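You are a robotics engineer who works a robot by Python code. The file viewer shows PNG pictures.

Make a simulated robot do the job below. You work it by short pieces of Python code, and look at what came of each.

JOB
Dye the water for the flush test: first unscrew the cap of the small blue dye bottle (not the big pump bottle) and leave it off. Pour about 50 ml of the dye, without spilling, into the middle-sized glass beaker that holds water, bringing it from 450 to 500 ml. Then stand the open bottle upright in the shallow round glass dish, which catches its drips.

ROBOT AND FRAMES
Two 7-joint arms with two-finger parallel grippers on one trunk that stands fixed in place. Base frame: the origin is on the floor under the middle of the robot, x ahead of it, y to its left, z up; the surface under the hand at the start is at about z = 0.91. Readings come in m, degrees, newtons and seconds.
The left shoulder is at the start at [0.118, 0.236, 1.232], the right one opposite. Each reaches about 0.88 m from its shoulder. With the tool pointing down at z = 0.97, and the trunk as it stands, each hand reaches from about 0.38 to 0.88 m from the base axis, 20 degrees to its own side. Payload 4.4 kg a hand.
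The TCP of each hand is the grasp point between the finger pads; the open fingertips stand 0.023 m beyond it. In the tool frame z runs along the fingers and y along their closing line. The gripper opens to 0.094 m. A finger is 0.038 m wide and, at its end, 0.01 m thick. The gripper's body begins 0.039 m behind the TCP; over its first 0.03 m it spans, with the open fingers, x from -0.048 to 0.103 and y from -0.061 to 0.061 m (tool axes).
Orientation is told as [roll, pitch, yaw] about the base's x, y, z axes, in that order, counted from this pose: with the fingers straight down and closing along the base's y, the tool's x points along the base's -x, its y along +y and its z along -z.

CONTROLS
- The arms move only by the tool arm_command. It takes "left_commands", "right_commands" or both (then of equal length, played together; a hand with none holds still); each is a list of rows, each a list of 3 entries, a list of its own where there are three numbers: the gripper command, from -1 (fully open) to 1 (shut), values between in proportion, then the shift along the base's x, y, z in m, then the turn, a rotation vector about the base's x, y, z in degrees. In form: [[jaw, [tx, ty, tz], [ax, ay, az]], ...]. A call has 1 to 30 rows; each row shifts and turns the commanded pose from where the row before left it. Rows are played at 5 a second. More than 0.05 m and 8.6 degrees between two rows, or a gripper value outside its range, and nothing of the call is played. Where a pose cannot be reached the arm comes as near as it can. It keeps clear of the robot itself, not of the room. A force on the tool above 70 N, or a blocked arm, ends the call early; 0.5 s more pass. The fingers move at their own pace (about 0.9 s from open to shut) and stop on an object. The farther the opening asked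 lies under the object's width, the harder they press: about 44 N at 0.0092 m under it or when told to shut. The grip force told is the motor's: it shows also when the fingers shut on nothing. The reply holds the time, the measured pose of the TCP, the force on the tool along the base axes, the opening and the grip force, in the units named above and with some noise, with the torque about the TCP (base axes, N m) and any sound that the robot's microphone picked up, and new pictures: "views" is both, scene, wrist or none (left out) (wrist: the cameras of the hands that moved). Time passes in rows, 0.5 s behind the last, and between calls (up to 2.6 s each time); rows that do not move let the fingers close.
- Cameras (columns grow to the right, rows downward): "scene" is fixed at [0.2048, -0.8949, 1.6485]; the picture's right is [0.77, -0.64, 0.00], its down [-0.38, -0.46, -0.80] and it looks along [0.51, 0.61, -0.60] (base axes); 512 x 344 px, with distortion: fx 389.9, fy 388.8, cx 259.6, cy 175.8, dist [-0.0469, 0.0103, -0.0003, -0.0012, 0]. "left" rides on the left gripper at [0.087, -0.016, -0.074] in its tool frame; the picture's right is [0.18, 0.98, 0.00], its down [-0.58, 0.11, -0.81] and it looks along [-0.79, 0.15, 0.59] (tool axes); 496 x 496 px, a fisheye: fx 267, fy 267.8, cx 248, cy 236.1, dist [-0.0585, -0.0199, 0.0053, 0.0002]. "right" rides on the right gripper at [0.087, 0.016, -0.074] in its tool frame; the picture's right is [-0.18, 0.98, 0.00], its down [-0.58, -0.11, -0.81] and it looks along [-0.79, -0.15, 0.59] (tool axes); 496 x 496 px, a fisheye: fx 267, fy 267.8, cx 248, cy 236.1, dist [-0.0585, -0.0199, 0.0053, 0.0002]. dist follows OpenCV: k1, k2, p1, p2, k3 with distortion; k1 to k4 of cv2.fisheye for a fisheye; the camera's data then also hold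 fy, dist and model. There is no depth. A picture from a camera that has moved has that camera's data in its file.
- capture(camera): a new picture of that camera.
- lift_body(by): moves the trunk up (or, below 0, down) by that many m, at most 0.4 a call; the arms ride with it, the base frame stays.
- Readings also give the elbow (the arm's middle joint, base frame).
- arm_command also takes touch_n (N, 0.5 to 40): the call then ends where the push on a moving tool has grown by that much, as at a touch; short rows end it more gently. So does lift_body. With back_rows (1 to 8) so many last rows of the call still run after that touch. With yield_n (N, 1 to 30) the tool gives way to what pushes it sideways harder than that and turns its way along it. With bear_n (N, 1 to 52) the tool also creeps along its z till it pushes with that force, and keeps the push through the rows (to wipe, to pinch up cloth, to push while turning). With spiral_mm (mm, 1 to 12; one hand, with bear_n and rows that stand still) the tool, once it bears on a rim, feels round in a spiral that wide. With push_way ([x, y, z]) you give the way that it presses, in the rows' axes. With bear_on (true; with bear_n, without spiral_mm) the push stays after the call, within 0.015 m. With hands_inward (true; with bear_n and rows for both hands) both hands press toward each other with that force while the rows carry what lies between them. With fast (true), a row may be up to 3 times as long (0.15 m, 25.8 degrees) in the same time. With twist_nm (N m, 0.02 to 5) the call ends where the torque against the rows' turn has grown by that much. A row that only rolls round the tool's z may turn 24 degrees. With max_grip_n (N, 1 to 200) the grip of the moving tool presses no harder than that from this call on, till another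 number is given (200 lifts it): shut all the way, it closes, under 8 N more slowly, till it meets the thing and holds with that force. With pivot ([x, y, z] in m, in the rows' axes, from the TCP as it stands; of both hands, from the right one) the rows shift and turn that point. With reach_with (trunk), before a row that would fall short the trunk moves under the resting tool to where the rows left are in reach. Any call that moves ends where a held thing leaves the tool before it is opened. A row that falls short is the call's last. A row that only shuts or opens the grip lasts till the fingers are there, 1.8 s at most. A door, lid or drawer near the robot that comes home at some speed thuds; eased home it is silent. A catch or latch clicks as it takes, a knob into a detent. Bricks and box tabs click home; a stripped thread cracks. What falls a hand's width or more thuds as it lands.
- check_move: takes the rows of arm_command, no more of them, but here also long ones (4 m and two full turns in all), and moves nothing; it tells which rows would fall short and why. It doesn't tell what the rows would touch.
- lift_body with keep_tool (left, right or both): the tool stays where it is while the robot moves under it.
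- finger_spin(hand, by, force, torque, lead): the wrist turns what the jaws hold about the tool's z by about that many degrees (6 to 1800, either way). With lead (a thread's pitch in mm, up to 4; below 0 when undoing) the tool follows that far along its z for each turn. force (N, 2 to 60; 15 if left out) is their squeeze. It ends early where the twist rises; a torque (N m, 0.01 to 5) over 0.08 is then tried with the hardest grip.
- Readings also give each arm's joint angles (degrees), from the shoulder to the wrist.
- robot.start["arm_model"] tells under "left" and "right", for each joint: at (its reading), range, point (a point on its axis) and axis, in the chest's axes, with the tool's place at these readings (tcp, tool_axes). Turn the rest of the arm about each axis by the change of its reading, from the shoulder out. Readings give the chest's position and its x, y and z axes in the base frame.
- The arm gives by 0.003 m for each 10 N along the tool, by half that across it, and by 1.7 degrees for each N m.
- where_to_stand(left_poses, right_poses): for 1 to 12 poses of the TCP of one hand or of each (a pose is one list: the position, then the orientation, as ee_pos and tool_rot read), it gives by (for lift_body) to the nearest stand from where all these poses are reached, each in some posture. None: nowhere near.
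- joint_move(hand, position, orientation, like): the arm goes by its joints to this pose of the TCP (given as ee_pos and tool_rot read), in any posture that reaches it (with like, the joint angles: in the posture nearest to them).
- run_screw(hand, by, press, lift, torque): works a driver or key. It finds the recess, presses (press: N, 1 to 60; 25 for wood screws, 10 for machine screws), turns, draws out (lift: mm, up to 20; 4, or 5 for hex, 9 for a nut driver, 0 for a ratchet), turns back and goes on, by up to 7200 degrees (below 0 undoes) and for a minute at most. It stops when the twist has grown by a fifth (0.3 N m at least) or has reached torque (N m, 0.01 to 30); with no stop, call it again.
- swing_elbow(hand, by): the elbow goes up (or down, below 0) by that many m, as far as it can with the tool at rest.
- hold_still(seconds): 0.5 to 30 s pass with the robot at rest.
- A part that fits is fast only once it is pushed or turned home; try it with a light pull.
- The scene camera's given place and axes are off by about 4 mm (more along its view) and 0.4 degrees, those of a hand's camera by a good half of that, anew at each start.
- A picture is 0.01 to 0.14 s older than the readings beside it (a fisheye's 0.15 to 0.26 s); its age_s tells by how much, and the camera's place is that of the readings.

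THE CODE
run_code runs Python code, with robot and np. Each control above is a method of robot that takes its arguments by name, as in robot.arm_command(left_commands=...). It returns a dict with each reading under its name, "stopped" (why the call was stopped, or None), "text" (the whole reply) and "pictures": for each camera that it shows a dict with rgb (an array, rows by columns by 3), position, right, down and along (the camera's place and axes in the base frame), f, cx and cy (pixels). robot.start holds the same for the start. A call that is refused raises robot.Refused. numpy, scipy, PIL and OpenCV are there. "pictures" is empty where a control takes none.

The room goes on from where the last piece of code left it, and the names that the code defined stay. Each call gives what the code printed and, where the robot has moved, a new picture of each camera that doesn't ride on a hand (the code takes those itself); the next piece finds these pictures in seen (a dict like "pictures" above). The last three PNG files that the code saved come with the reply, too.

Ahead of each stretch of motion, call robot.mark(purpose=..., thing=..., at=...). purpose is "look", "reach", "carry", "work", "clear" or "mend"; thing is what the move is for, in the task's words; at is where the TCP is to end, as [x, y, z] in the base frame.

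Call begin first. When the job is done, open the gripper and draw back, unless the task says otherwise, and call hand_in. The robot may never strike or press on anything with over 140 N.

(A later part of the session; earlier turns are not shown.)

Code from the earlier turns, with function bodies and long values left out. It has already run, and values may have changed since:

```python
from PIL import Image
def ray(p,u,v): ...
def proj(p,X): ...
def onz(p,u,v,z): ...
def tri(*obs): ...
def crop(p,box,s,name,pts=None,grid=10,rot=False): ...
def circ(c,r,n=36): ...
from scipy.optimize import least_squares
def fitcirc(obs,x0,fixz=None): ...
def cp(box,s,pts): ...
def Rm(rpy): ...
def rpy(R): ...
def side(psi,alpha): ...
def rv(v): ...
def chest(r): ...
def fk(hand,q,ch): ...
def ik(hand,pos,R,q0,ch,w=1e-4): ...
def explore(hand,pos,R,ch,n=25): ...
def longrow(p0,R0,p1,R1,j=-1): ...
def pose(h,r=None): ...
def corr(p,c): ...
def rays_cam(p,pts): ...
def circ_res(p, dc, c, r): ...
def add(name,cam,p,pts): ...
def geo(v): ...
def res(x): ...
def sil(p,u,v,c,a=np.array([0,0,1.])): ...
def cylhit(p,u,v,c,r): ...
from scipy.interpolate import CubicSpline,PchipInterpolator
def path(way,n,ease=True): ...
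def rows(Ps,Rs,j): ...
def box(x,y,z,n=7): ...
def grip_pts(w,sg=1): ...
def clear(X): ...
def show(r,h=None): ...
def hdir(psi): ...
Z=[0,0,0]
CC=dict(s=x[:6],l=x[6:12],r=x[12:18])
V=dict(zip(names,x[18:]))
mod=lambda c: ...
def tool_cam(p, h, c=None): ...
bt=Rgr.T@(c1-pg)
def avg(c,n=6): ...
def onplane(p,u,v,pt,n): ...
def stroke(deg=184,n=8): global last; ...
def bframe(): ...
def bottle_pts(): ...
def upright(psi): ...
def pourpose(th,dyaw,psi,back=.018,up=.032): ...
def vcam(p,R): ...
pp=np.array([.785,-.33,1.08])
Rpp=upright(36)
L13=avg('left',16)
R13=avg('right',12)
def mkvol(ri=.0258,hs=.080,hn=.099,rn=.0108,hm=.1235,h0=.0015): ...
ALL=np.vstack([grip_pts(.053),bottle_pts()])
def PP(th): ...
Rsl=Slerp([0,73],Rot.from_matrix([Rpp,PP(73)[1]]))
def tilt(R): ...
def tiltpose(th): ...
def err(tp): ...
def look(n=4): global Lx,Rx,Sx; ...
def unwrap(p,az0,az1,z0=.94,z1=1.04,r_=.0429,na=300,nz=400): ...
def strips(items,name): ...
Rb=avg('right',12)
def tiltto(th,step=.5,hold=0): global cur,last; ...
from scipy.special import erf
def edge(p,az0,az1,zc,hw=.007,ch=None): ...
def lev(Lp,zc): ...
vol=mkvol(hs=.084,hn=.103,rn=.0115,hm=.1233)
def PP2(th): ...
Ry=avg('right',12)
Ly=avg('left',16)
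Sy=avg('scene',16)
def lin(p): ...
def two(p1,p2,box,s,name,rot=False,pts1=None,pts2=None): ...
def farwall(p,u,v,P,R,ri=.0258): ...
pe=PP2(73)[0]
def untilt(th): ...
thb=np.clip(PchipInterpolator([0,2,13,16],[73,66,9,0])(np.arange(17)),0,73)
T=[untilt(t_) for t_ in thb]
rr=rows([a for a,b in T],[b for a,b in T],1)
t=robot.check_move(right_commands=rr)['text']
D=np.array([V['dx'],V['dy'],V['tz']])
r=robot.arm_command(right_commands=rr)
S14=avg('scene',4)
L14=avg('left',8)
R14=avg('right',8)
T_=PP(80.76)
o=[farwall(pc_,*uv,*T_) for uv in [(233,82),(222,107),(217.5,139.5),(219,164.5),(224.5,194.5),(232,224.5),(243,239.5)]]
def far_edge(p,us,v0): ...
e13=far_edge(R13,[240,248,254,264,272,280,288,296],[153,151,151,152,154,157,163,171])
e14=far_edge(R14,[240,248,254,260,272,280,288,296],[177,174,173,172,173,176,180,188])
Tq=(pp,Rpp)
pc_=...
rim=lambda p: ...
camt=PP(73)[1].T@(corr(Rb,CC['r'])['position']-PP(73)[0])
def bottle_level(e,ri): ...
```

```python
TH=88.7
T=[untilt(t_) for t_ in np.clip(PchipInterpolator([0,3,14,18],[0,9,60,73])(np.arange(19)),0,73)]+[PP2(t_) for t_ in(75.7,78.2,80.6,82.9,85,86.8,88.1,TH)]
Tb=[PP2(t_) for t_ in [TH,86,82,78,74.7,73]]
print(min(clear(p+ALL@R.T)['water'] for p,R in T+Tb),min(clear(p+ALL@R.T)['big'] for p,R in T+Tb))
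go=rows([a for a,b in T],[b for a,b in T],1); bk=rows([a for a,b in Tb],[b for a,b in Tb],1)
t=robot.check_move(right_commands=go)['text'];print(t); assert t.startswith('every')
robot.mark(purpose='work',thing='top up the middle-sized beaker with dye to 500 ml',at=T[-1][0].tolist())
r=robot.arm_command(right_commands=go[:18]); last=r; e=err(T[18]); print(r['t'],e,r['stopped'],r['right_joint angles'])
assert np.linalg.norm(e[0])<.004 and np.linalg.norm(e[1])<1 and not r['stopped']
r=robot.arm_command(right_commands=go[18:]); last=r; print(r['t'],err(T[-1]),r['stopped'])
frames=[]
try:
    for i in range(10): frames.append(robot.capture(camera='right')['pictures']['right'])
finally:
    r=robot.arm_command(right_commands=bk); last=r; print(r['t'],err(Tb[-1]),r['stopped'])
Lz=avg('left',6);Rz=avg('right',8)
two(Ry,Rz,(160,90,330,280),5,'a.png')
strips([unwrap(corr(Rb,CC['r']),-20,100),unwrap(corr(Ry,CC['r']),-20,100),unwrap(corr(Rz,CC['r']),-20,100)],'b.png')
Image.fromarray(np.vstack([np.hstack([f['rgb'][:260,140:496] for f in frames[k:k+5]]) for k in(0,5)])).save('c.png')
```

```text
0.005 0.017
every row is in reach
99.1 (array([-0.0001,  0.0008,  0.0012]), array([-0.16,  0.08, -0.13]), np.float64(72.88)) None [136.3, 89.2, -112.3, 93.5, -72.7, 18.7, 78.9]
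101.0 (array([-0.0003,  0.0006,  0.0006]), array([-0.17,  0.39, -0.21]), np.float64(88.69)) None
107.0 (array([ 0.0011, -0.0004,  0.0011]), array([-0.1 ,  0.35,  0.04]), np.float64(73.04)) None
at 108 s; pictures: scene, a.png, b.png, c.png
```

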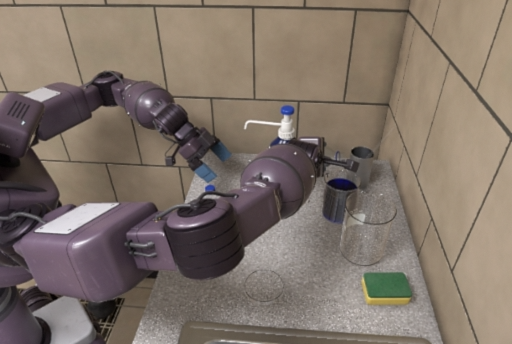

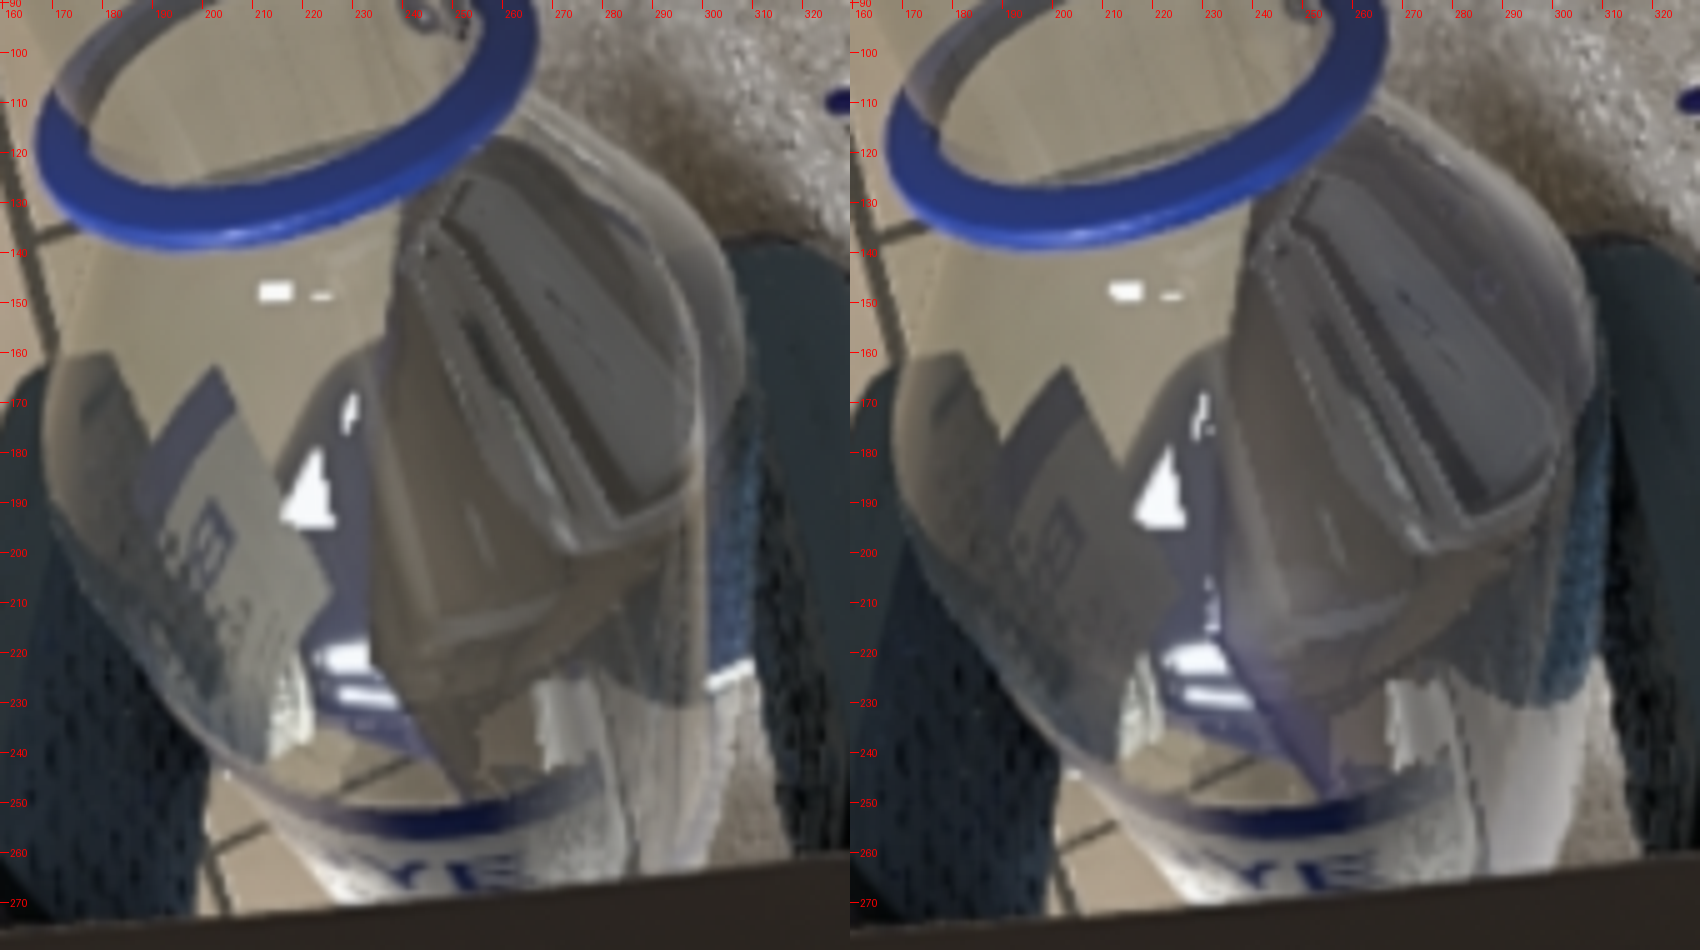

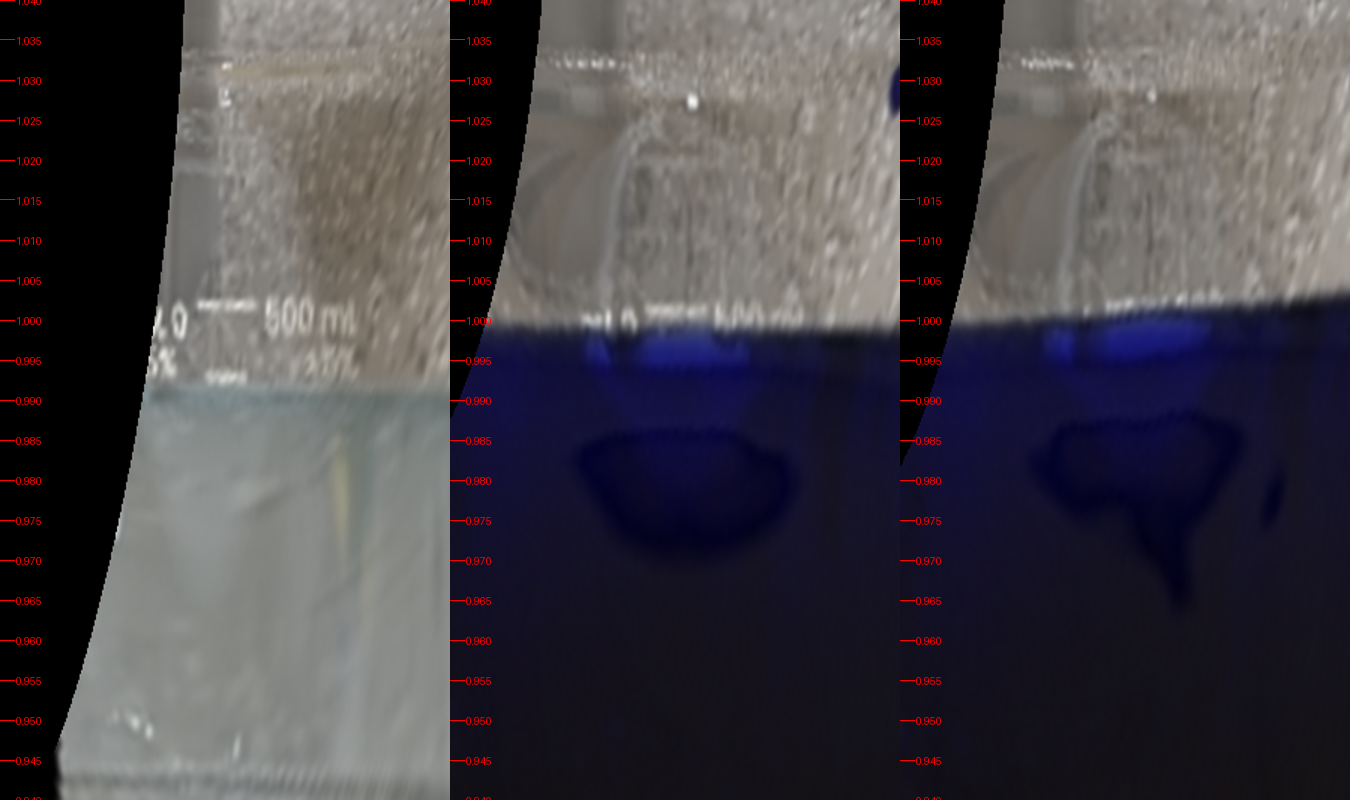

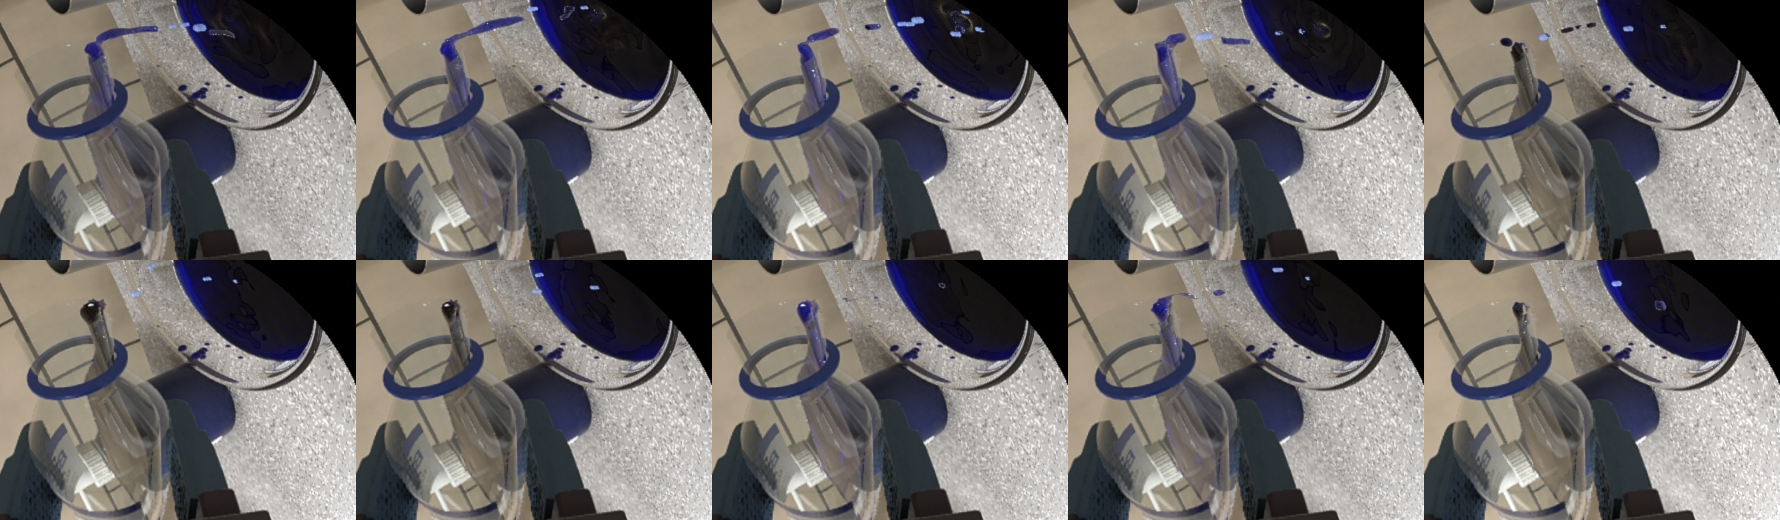

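```python
r=robot.hold_still(seconds=3); last=r; show(r,'right')
Lz2=avg('left',10);Rz2=avg('right',10);Sz2=avg('scene',10)
two(Ry,Rz2,(160,90,330,280),5,'a.png')
strips([unwrap(corr(Rb,CC['r']),-40,170),unwrap(corr(Ry,CC['r']),-40,170),unwrap(corr(Rz,CC['r']),-40,170),unwrap(corr(Rz2,CC['r']),-40,170)],'b.png')
two(Ly,Lz2,(200,175,290,270),10,'c.png',rot=True)
for nm,p in(('Ry',Ry),('Rz',Rz),('Rz2',Rz2)):
    print(nm,[round(float(edge(corr(lin(p),CC['r']),a,a+12,1.000,.006,np.array([1.,0,0]))),4) for a in(-5,10,75,90,105,120,135)])
for nm,p in(('Sy',Sy),('S14',S14),('Sz2',Sz2)):
    print(nm,[round(float(edge(corr(lin(p),CC['s']),a,a+20,1.002,.009,np.array([1.,0,0]))),4) for a in(-20,0,15,30,45,60,75)])
for nm,p in(('Ly',Ly),('L14',L14),('Lz',Lz),('Lz2',Lz2)):
    print(nm,[round(float(edge(corr(lin(p),CC['l']),a,a+20,1.004,.008,np.array([0,1.,0]))),4) for a in(60,80,130,150,170)],round(float(edge(corr(lin(p),CC['l']),100,150,.916,.008,np.array([0,1.,0]))),4))
```

```text
t: 110.9
right_ee_pos: [0.8381, -0.3528, 1.0853]
right_tool_rot: [-58.1, 10.7, 122.7]
right_force: [-0.1, 0.9, -0.6]
right_mean force: [-0.09, 0.04, -0.75]
right_ft_torque: [-0.03, -0.02, -0.01]
right_grip_width: 0.0525
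right_grasp_force: 43.4
right_joint angles: [137.1, 89.1, -113.3, 93.3, -71.1, 18.7, 77.6]
right_elbow: [0.3955, -0.5382, 1.2365]
chest position: [0.1578, -0.0007, 1.1021]
Ry [0.9993, 0.999, 0.9992, 0.9996, 0.9994, 0.9997, 1.0009]
Rz [0.9997, 1.0003, 1.0027, 1.0038, 1.0053, 1.0097, 1.0367]
Rz2 [0.9997, 1.0003, 1.0028, 1.0039, 1.0054, 1.0128, 1.0402]
Sy [1.0015, 1.001, 1.0009, 1.0014, 1.001, 1.0011, 1.0013]
S14 [1.0016, 1.001, 1.0011, 1.0017, 1.0013, 1.0014, 1.0013]
Sz2 [1.0032, 1.0029, 1.0032, 1.0033, 1.0031, 1.003, 1.0027]
Ly [1.0029, 1.0034, 1.0034, 1.0033, 1.003] 0.9127
L14 [1.0031, 1.0034, 1.0037, 1.0038, 1.0034] 0.9132
Lz [1.0044, 1.0051, 1.005, 1.0051, 1.005] 0.9128
Lz2 [1.0043, 1.0049, 1.0046, 1.0046, 1.0046] 0.9127
at 111 s; pictures: scene, a.png, b.png, c.png
```

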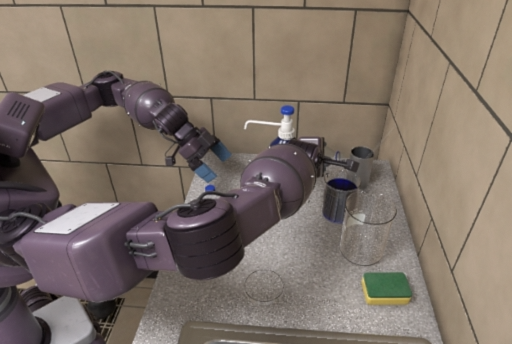

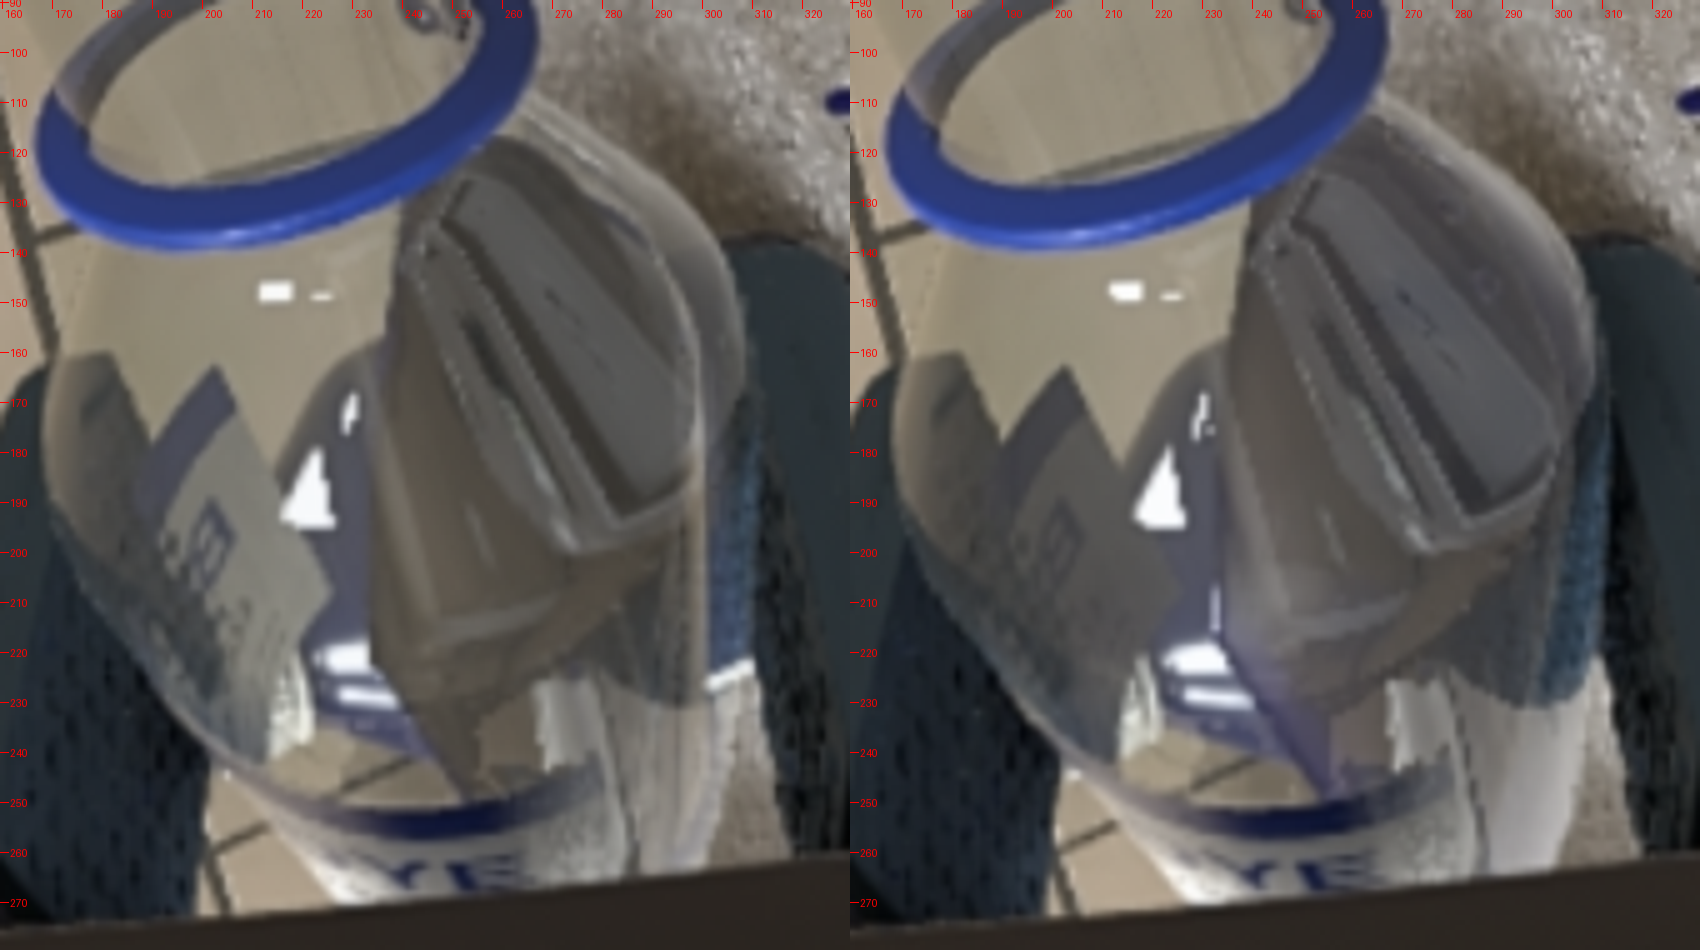

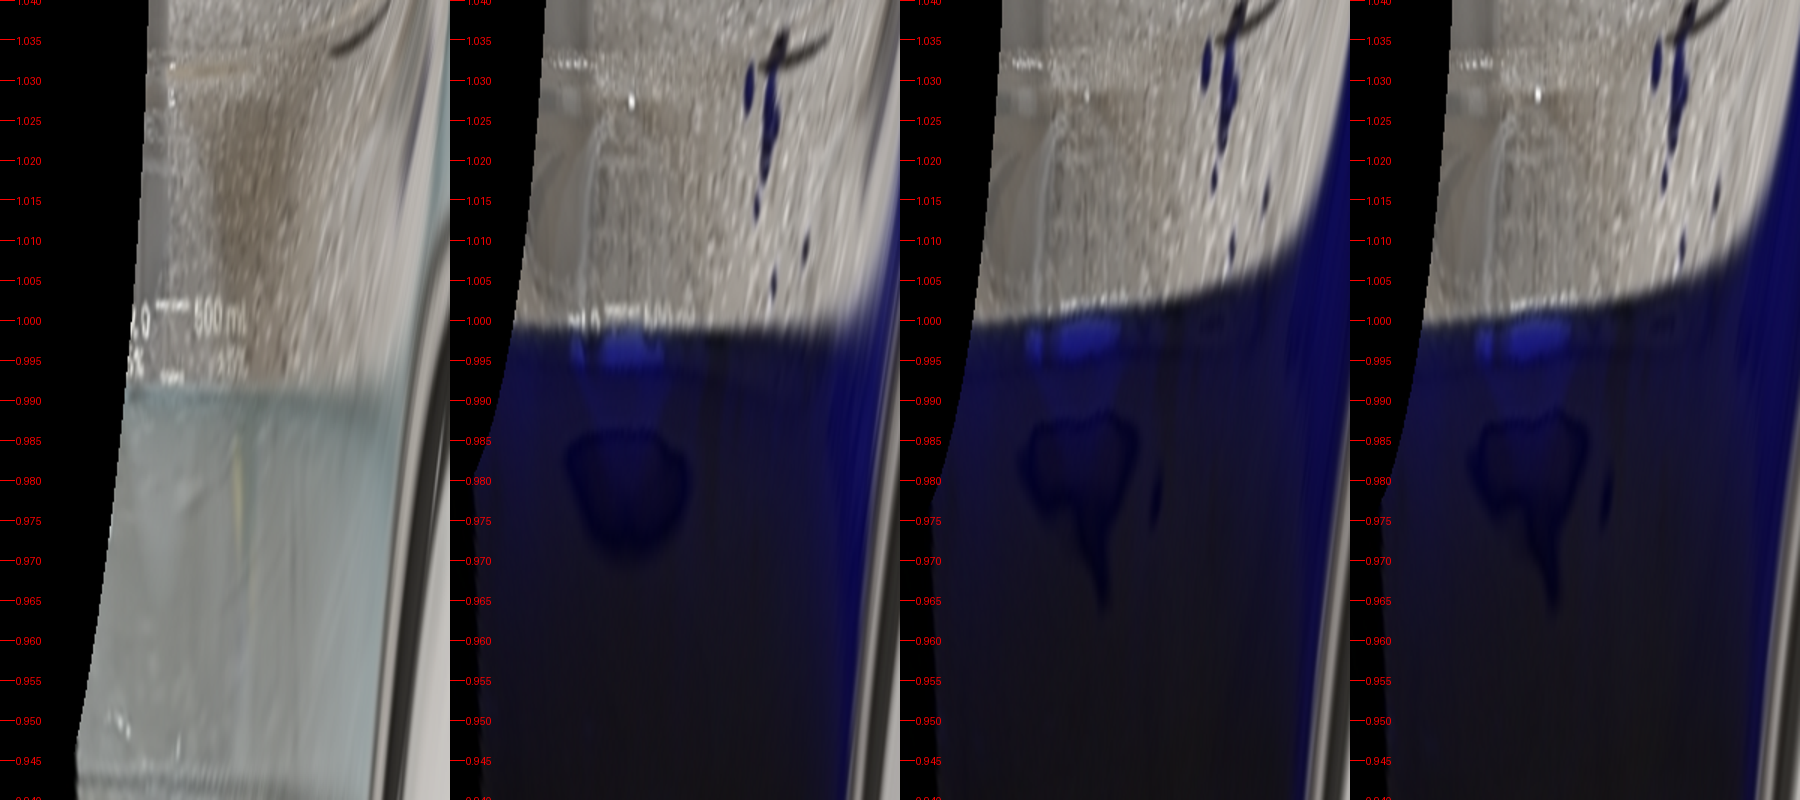

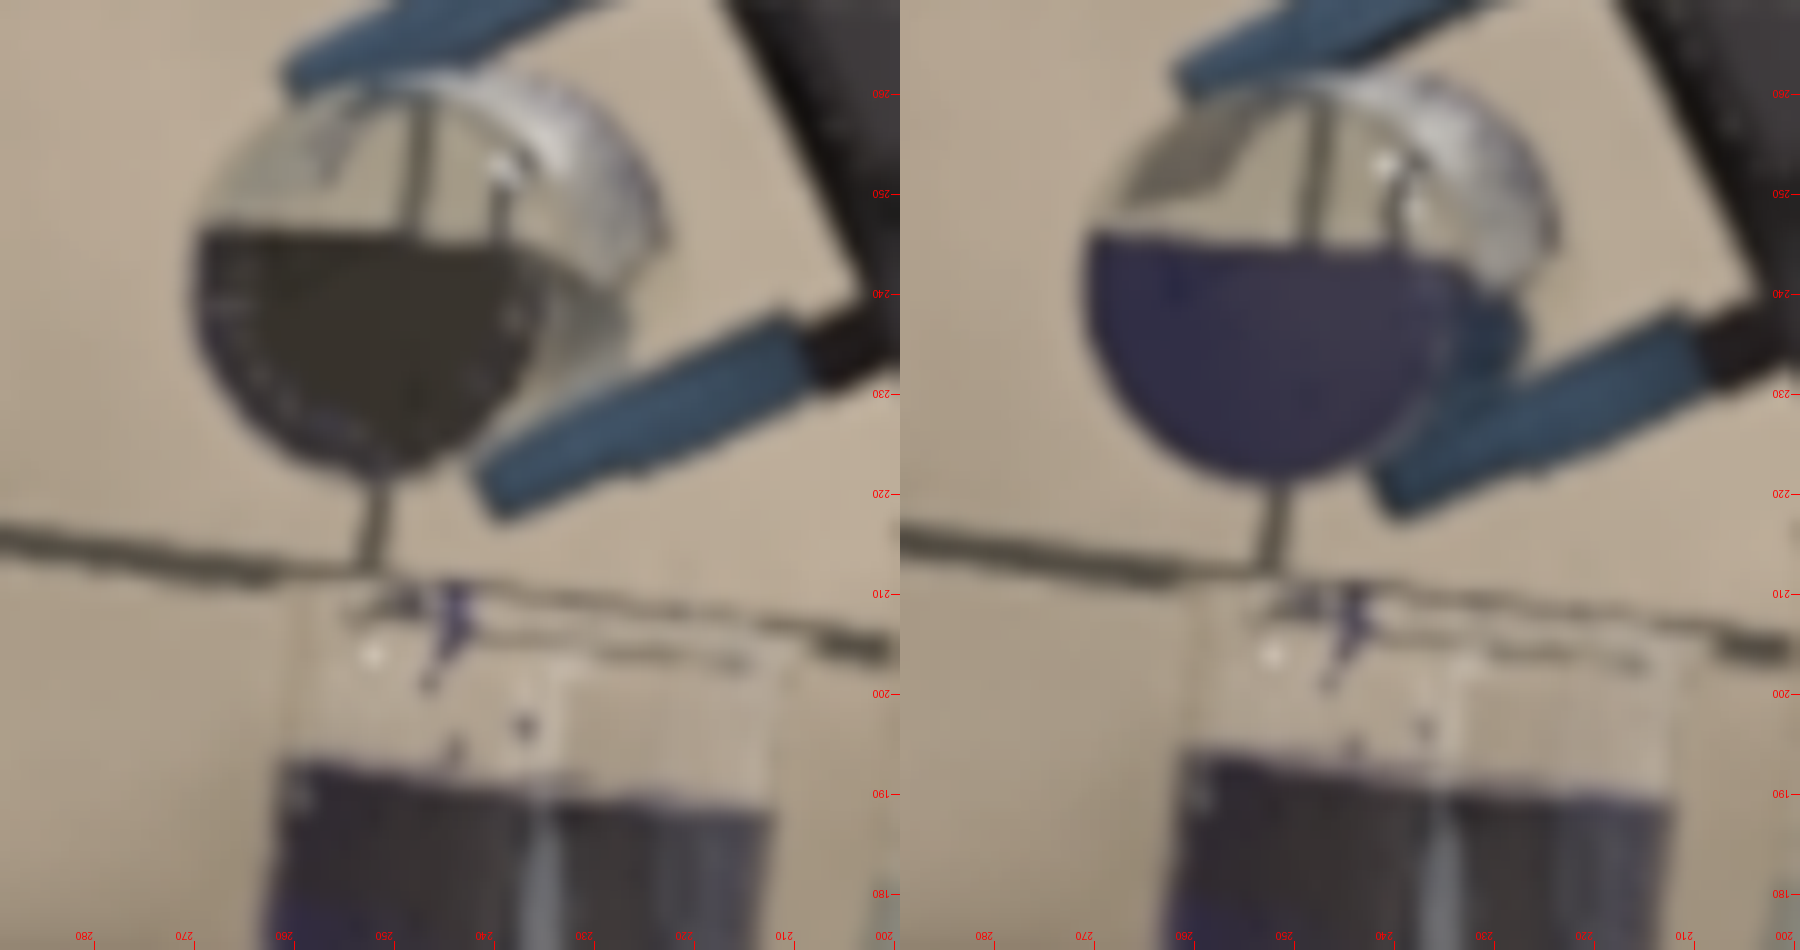

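```python
T=[untilt(t_) for t_ in thb]
rr=rows([a for a,b in T],[b for a,b in T],1)
t=robot.check_move(right_commands=rr)['text'];print(t); assert t.startswith('every')
Rdish=upright(30); pd_=D+[0,0,.002]-Rdish@bt; print(pd_)
robot.mark(purpose='carry',thing='open dye bottle to the shallow glass dish',at=pd_.tolist())
r=robot.arm_command(right_commands=rr); last=r; print(err(T[-1])); show(r,'right')
S15=avg('scene',4);L15=avg('left',8);R15=avg('right',8)
two(L14,L15,(185,125,280,275),7,'a.png',rot=True)
two(R14,R15,(160,120,330,280),5,'b.png')
e15=far_edge(R15,[240,248,254,260,272,280,288,296],[181,178,177,176,177,180,184,192]); print(np.round(e15,1))
for ri in(.0258,.0264,.027):
    h1,h2=bottle_level(e13,ri),bottle_level(e15,ri)
    print(ri,h2.round(4),'ml',np.pi*ri**2*1e6*np.nanmedian(h1-h2))
```

```text
every row is in reach
[ 0.54745719 -0.48142089  0.9659    ]
(array([ 0.0017, -0.0004,  0.0003]), array([ 0.22, -0.09, -0.23]), np.float64(0.24))
t: 114.6
right_ee_pos: [0.7867, -0.3304, 1.0803]
right_tool_rot: [-1.3, 78.2, -145.5]
right_force: [-0.7, -1.0, -0.8]
right_ft_torque: [0.03, 0.01, -0.01]
right_grip_width: 0.0525
right_grasp_force: 43.1
right_joint angles: [125.7, 97.0, -105.9, 105.1, -125.0, -7.1, 46.0]
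right_elbow: [0.3544, -0.5673, 1.2071]
right joints allow a turn about the tool's z of: [140.0, -250.0]
chest position: [0.158, -0.0009, 1.102]
[[240.  180.7]
 [248.  177.9]
 [254.  177.9]
 [260.  177.9]
 [272.  177.5]
 [280.  179.4]
 [288.  183.7]
 [296.  189.8]]
0.0258 [0.0286 0.029  0.0279 0.0276 0.0295 0.0305 0.031  0.0328] ml 46.35462250564523
0.0264 [0.0278 0.0282 0.0271 0.0268 0.0286 0.0295 0.0297 0.031 ] ml 48.823940719324966
0.027 [0.027  0.0274 0.0263 0.0259 0.0277 0.0284 0.0285 0.0293] ml 51.37065930671234
at 115 s; pictures: scene, a.png, b.png
```

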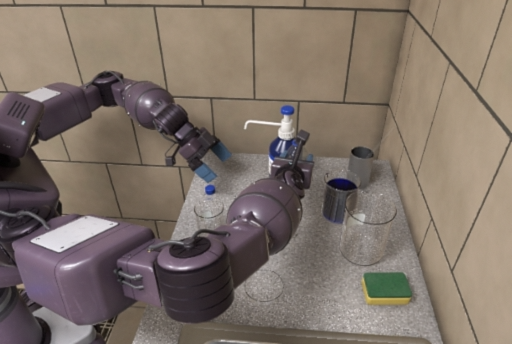

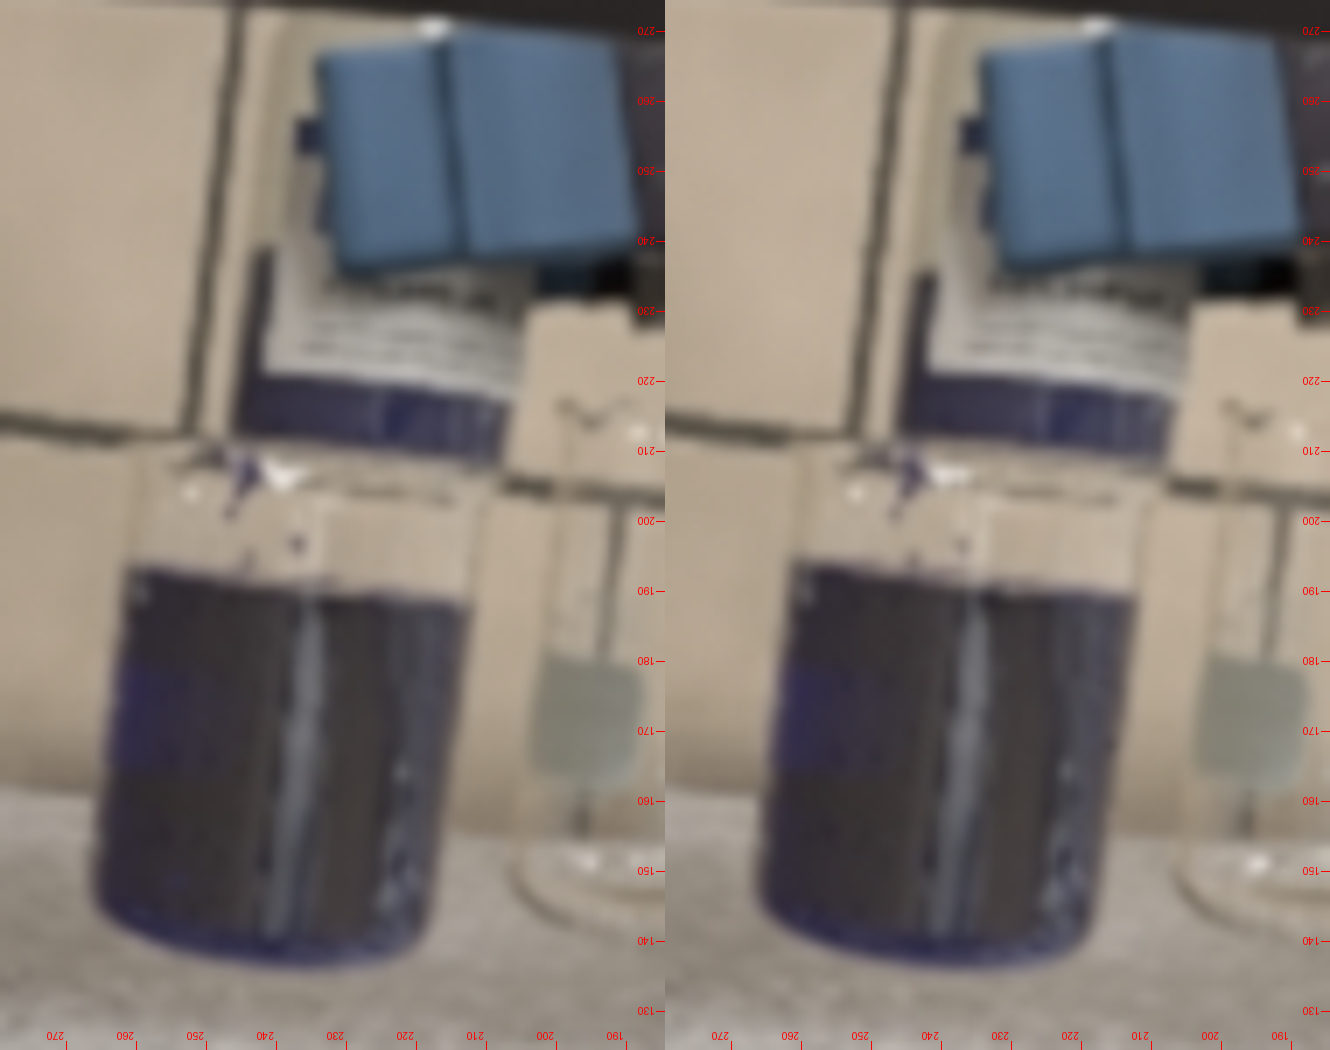

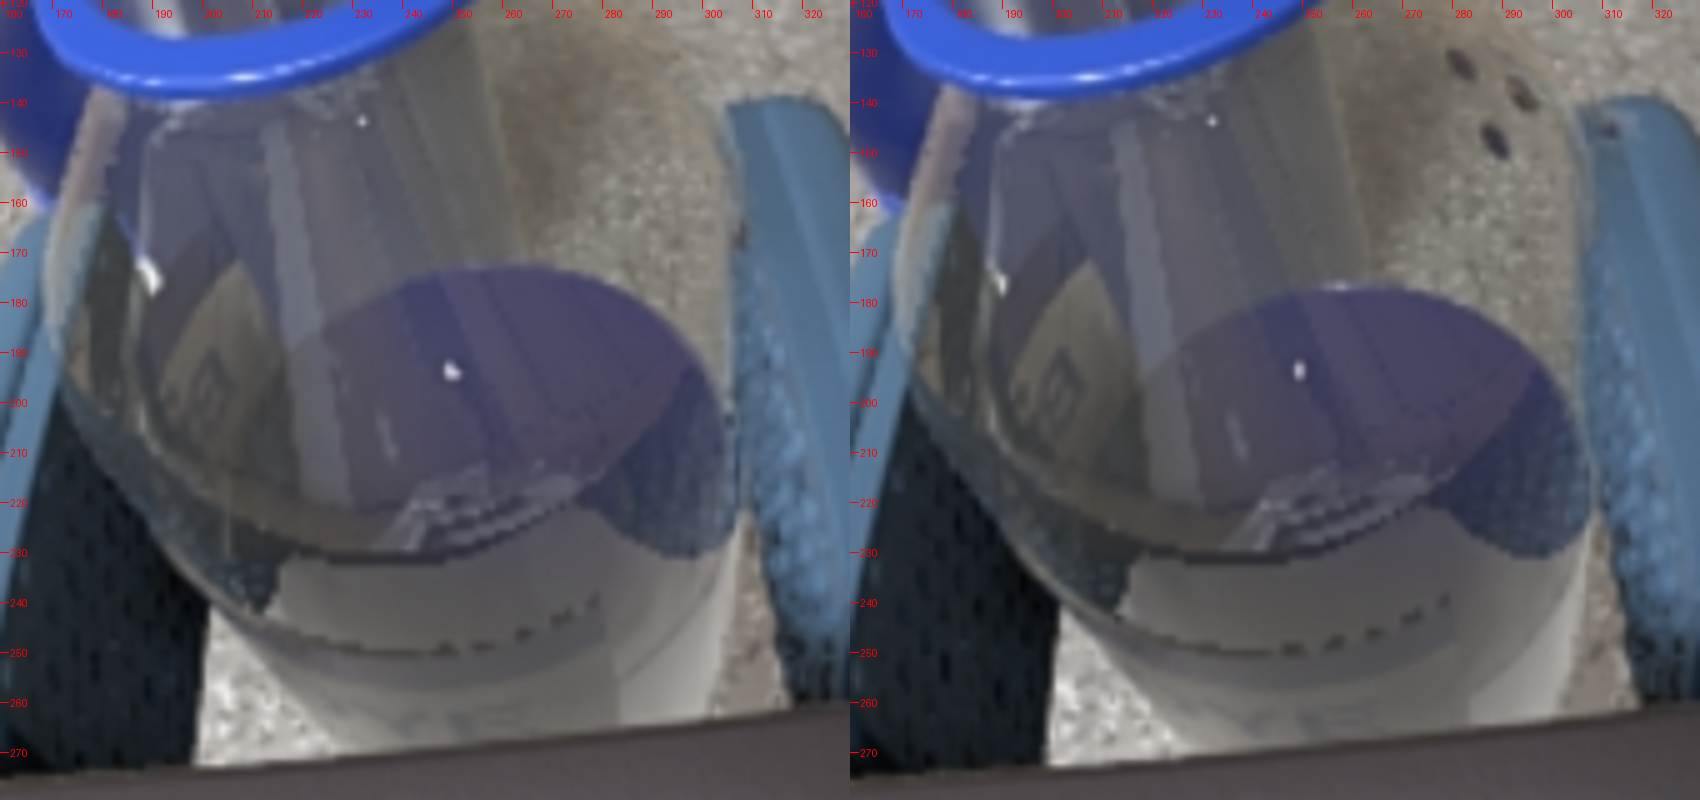

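```python
ch1=chest(last)
def dishpath(psi,n=20):
    Rdish=upright(psi); pd_=D+[0,0,.002]-Rdish@bt
    return path([(pp,Rpp),(pd_+[.03,.02,.085],upright(psi+3)),(pd_+[0,0,.03],Rdish)],n)+(pd_,)
for psi in (0,10,20,30):
    Ps,Rs,pd_=dishpath(psi); q=np.array(last['right_joint angles'])
    for p,R in list(zip(Ps,Rs))+[(pd_,Rs[-1])]: q,e1,e2=ik('right',p,R,q,ch1,3e-4)
    pts=fk('right',q,ch1)[2]
    print(psi,q.round(0),e1,pts[3].round(3),pts[5].round(3),robot.check_move(right_commands=rows(Ps,Rs,1)+[[1,[0,0,-.033],Z],[-1,(-.05*hdir(psi)+[0,0,.02]).tolist(),Z],[-1,[0,0,.1],Z]])['text'])
```

```text
0 [ -11.   58.   36.  136. -155.   31.   44.] 1.9165407464487043e-06 [ 0.058 -0.572  0.947] [ 0.387 -0.475  1.   ] every row is in reach
10 [ 102.  131. -114.  134.  -69.  -30.  -23.] 2.3762643989999887e-06 [ 0.136 -0.588  1.222] [ 0.39  -0.505  1.   ] right hand would fall short: row 23 (row 23: joint 2 at its end (1 is at the shoulder); short by 0.037 m and 0.0 degrees; another posture of the arm reaches the last pose; with reach_with the robot looks for a place from which the rows are in reach)
20 [ 134.  140. -134.  128. -125.  -11.   22.] 6.727554009844112e-06 [ 0.083 -0.589  1.136] [ 0.398 -0.534  1.   ] right hand would fall short: row 23 (row 23: joint 2 at its end (1 is at the shoulder); short by 0.023 m and 0.0 degrees; another posture of the arm reaches the last pose; with reach_with the robot looks for a place from which the rows are in reach)
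30 [ 133.  138. -133.  123. -157.  -21.   53.] 4.857580508450736e-06 [ 0.096 -0.593  1.144] [ 0.41  -0.561  1.   ] every row is in reach
at 115 s; pictures: scene
```

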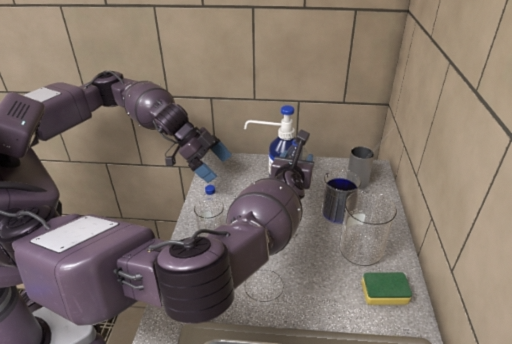

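```python
Ps,Rs,pd_=dishpath(30)
print(min(min(clear(p+ALL@R.T).values()) for p,R in zip(Ps,Rs)))
r=robot.arm_command(right_commands=rows(Ps,Rs,1)); last=r; print(err((Ps[-1],Rs[-1]))); show(r,'right')
R16=avg('right',8);S16=avg('scene',8);L16=avg('left',6)
dc=circ([V['dx'],V['dy'],V['dz']],V['dr'])
crop(corr(R16,CC['r']),(100,60,400,300),4,'a.png',grid=20,pts=dc)
crop(corr(S16,CC['s']),(190,150,420,330),5,'b.png',pts=dc[::3])
crop(L16,(0,0,420,300),3,'c.png',grid=50,rot=True)
```

```text
0.032
(array([ 0.0013, -0.0015,  0.0012]), array([-0.02, -0.13, -0.01]), np.float64(0.13))
t: 119.0
right_ee_pos: [0.5488, -0.4829, 0.9971]
right_tool_rot: [-0.3, 78.1, -150.3]
right_force: [0.3, 0.1, -0.9]
right_ft_torque: [-0.02, -0.01, -0.02]
right_grip_width: 0.0525
right_grasp_force: 43.7
right_joint angles: [106.2, 133.7, -111.0, 124.7, -132.3, -27.6, 37.0]
right_elbow: [0.1166, -0.5865, 1.2196]
right joints allow a turn about the tool's z of: [150.0, -230.0]
chest position: [0.1582, -0.0008, 1.1016]
at 119 s; pictures: scene, a.png, b.png, c.png
```

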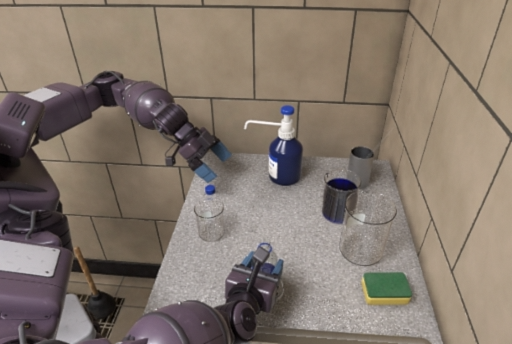

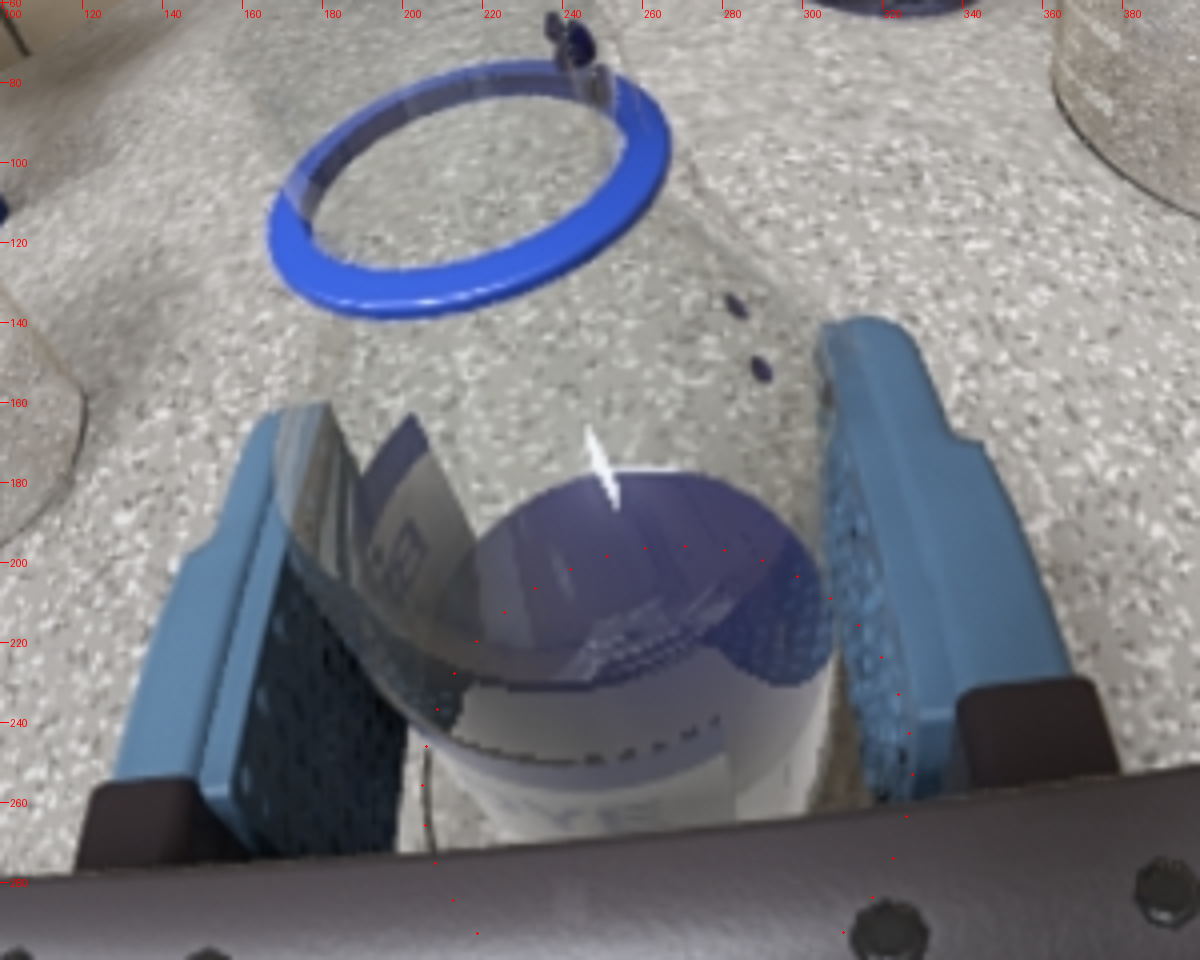

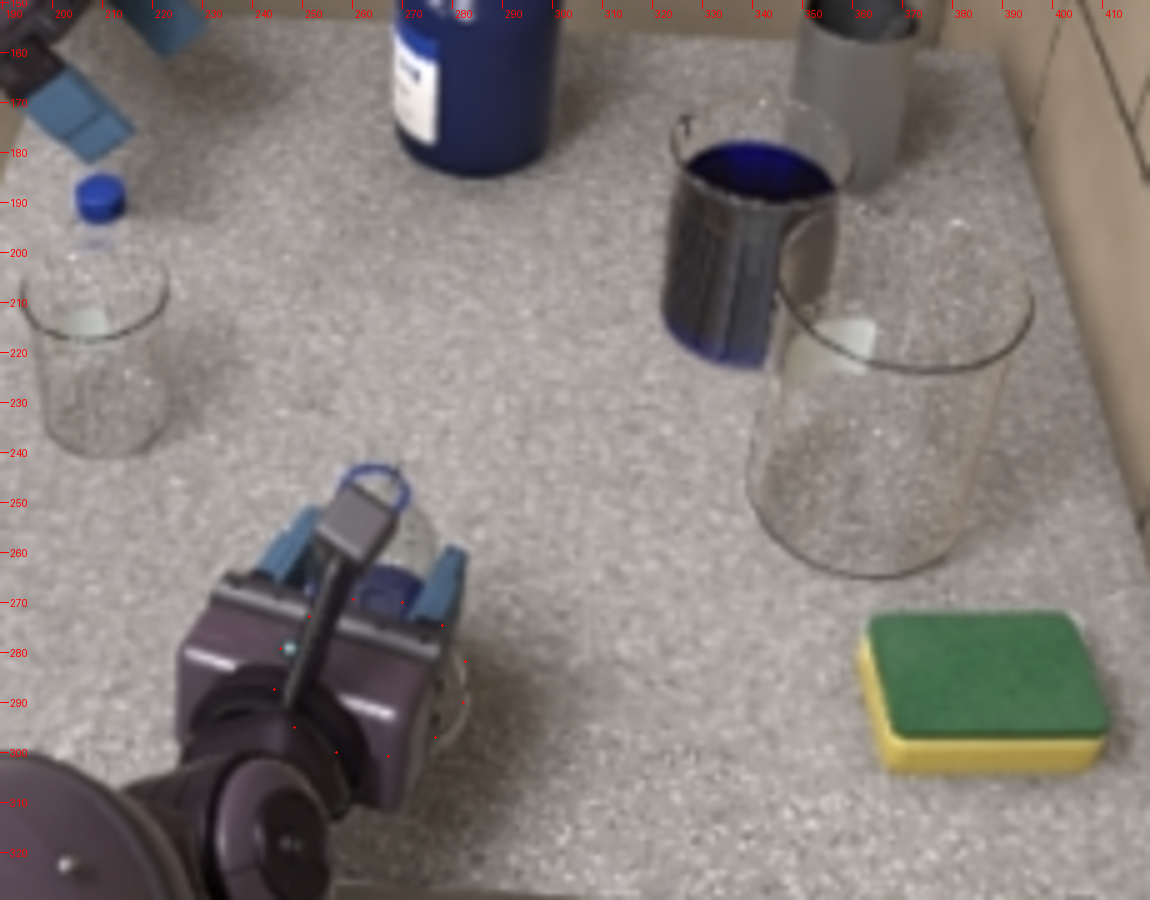

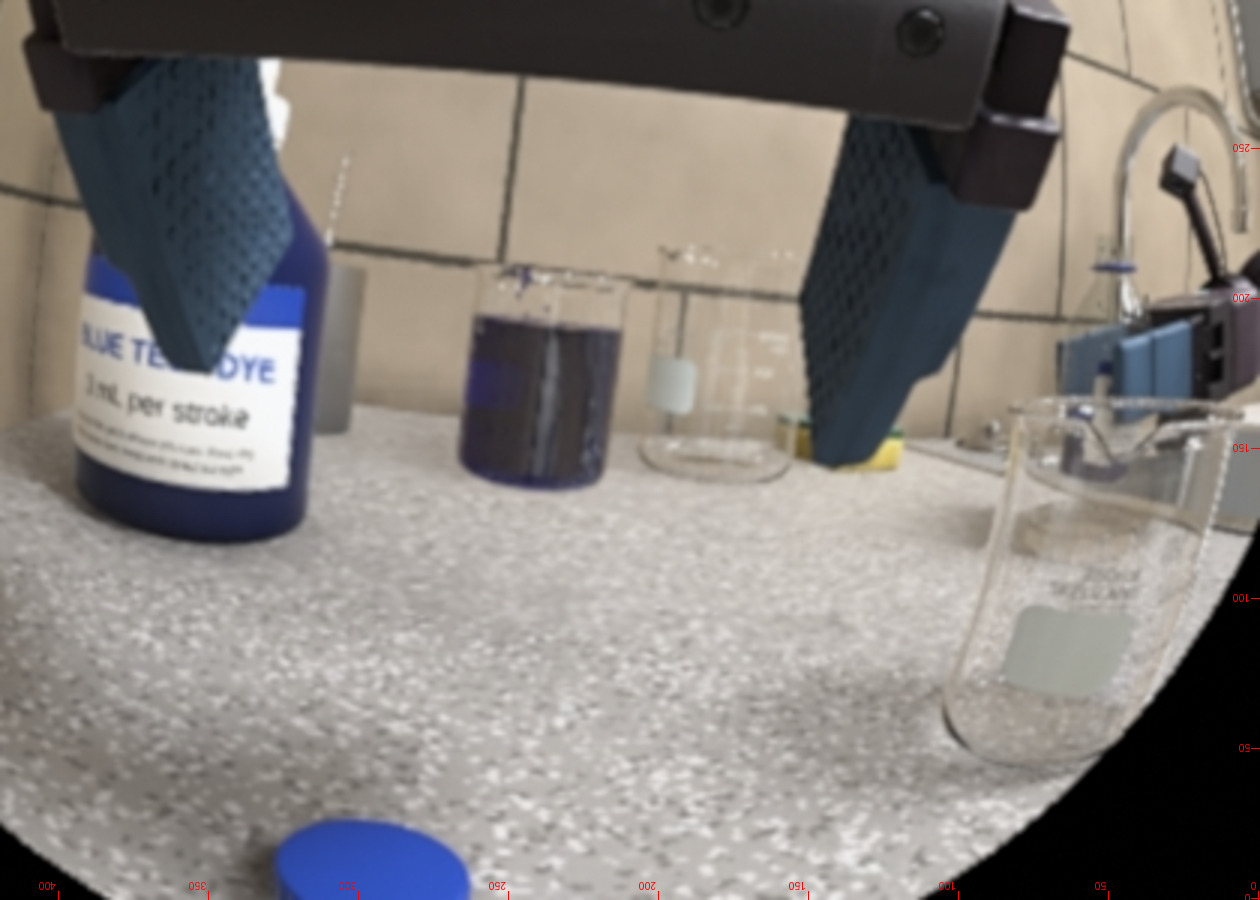

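```python
r=robot.arm_command(right_commands=[[1,[0,0,-.005],Z]]*4+[[1,[0,0,-.003],Z]]*2+[[1,[0,0,-.0015],Z]]*8,touch_n=3); last=r; show(r,'right')
pr,Rr=pose('right'); print(pr+Rr@bt-D,tilt(Rr))
R17=avg('right',5);L17=avg('left',6)
crop(corr(R17,CC['r']),(100,60,400,300),4,'a.png',grid=20,pts=dc);crop(L17,(0,80,120,220),7,'c.png',rot=True)
```

```text
t: 121.4
right_ee_pos: [0.5474, -0.4835, 0.9691]
right_tool_rot: [0.0, 78.1, -150.1]
right_force: [0.0, 0.3, 0.0]
right_ft_torque: [0.01, -0.01, -0.01]
right_grip_width: 0.0525
right_grasp_force: 42.7
right_joint angles: [110.1, 131.3, -118.5, 123.3, -129.4, -29.0, 30.7]
right_elbow: [0.1302, -0.5911, 1.2031]
right joints allow a turn about the tool's z of: [150.0, -230.0]
chest position: [0.1581, -0.0007, 1.1017]
stopped in row 10 (right hand): the force on the tool changed by as much as was asked; the commanded pose now lies on the row's line, as far along as the tool got
[ 0.0001007  -0.0021678   0.00521963] 0.17608852426489952
at 121 s; pictures: scene, a.png, c.png
```

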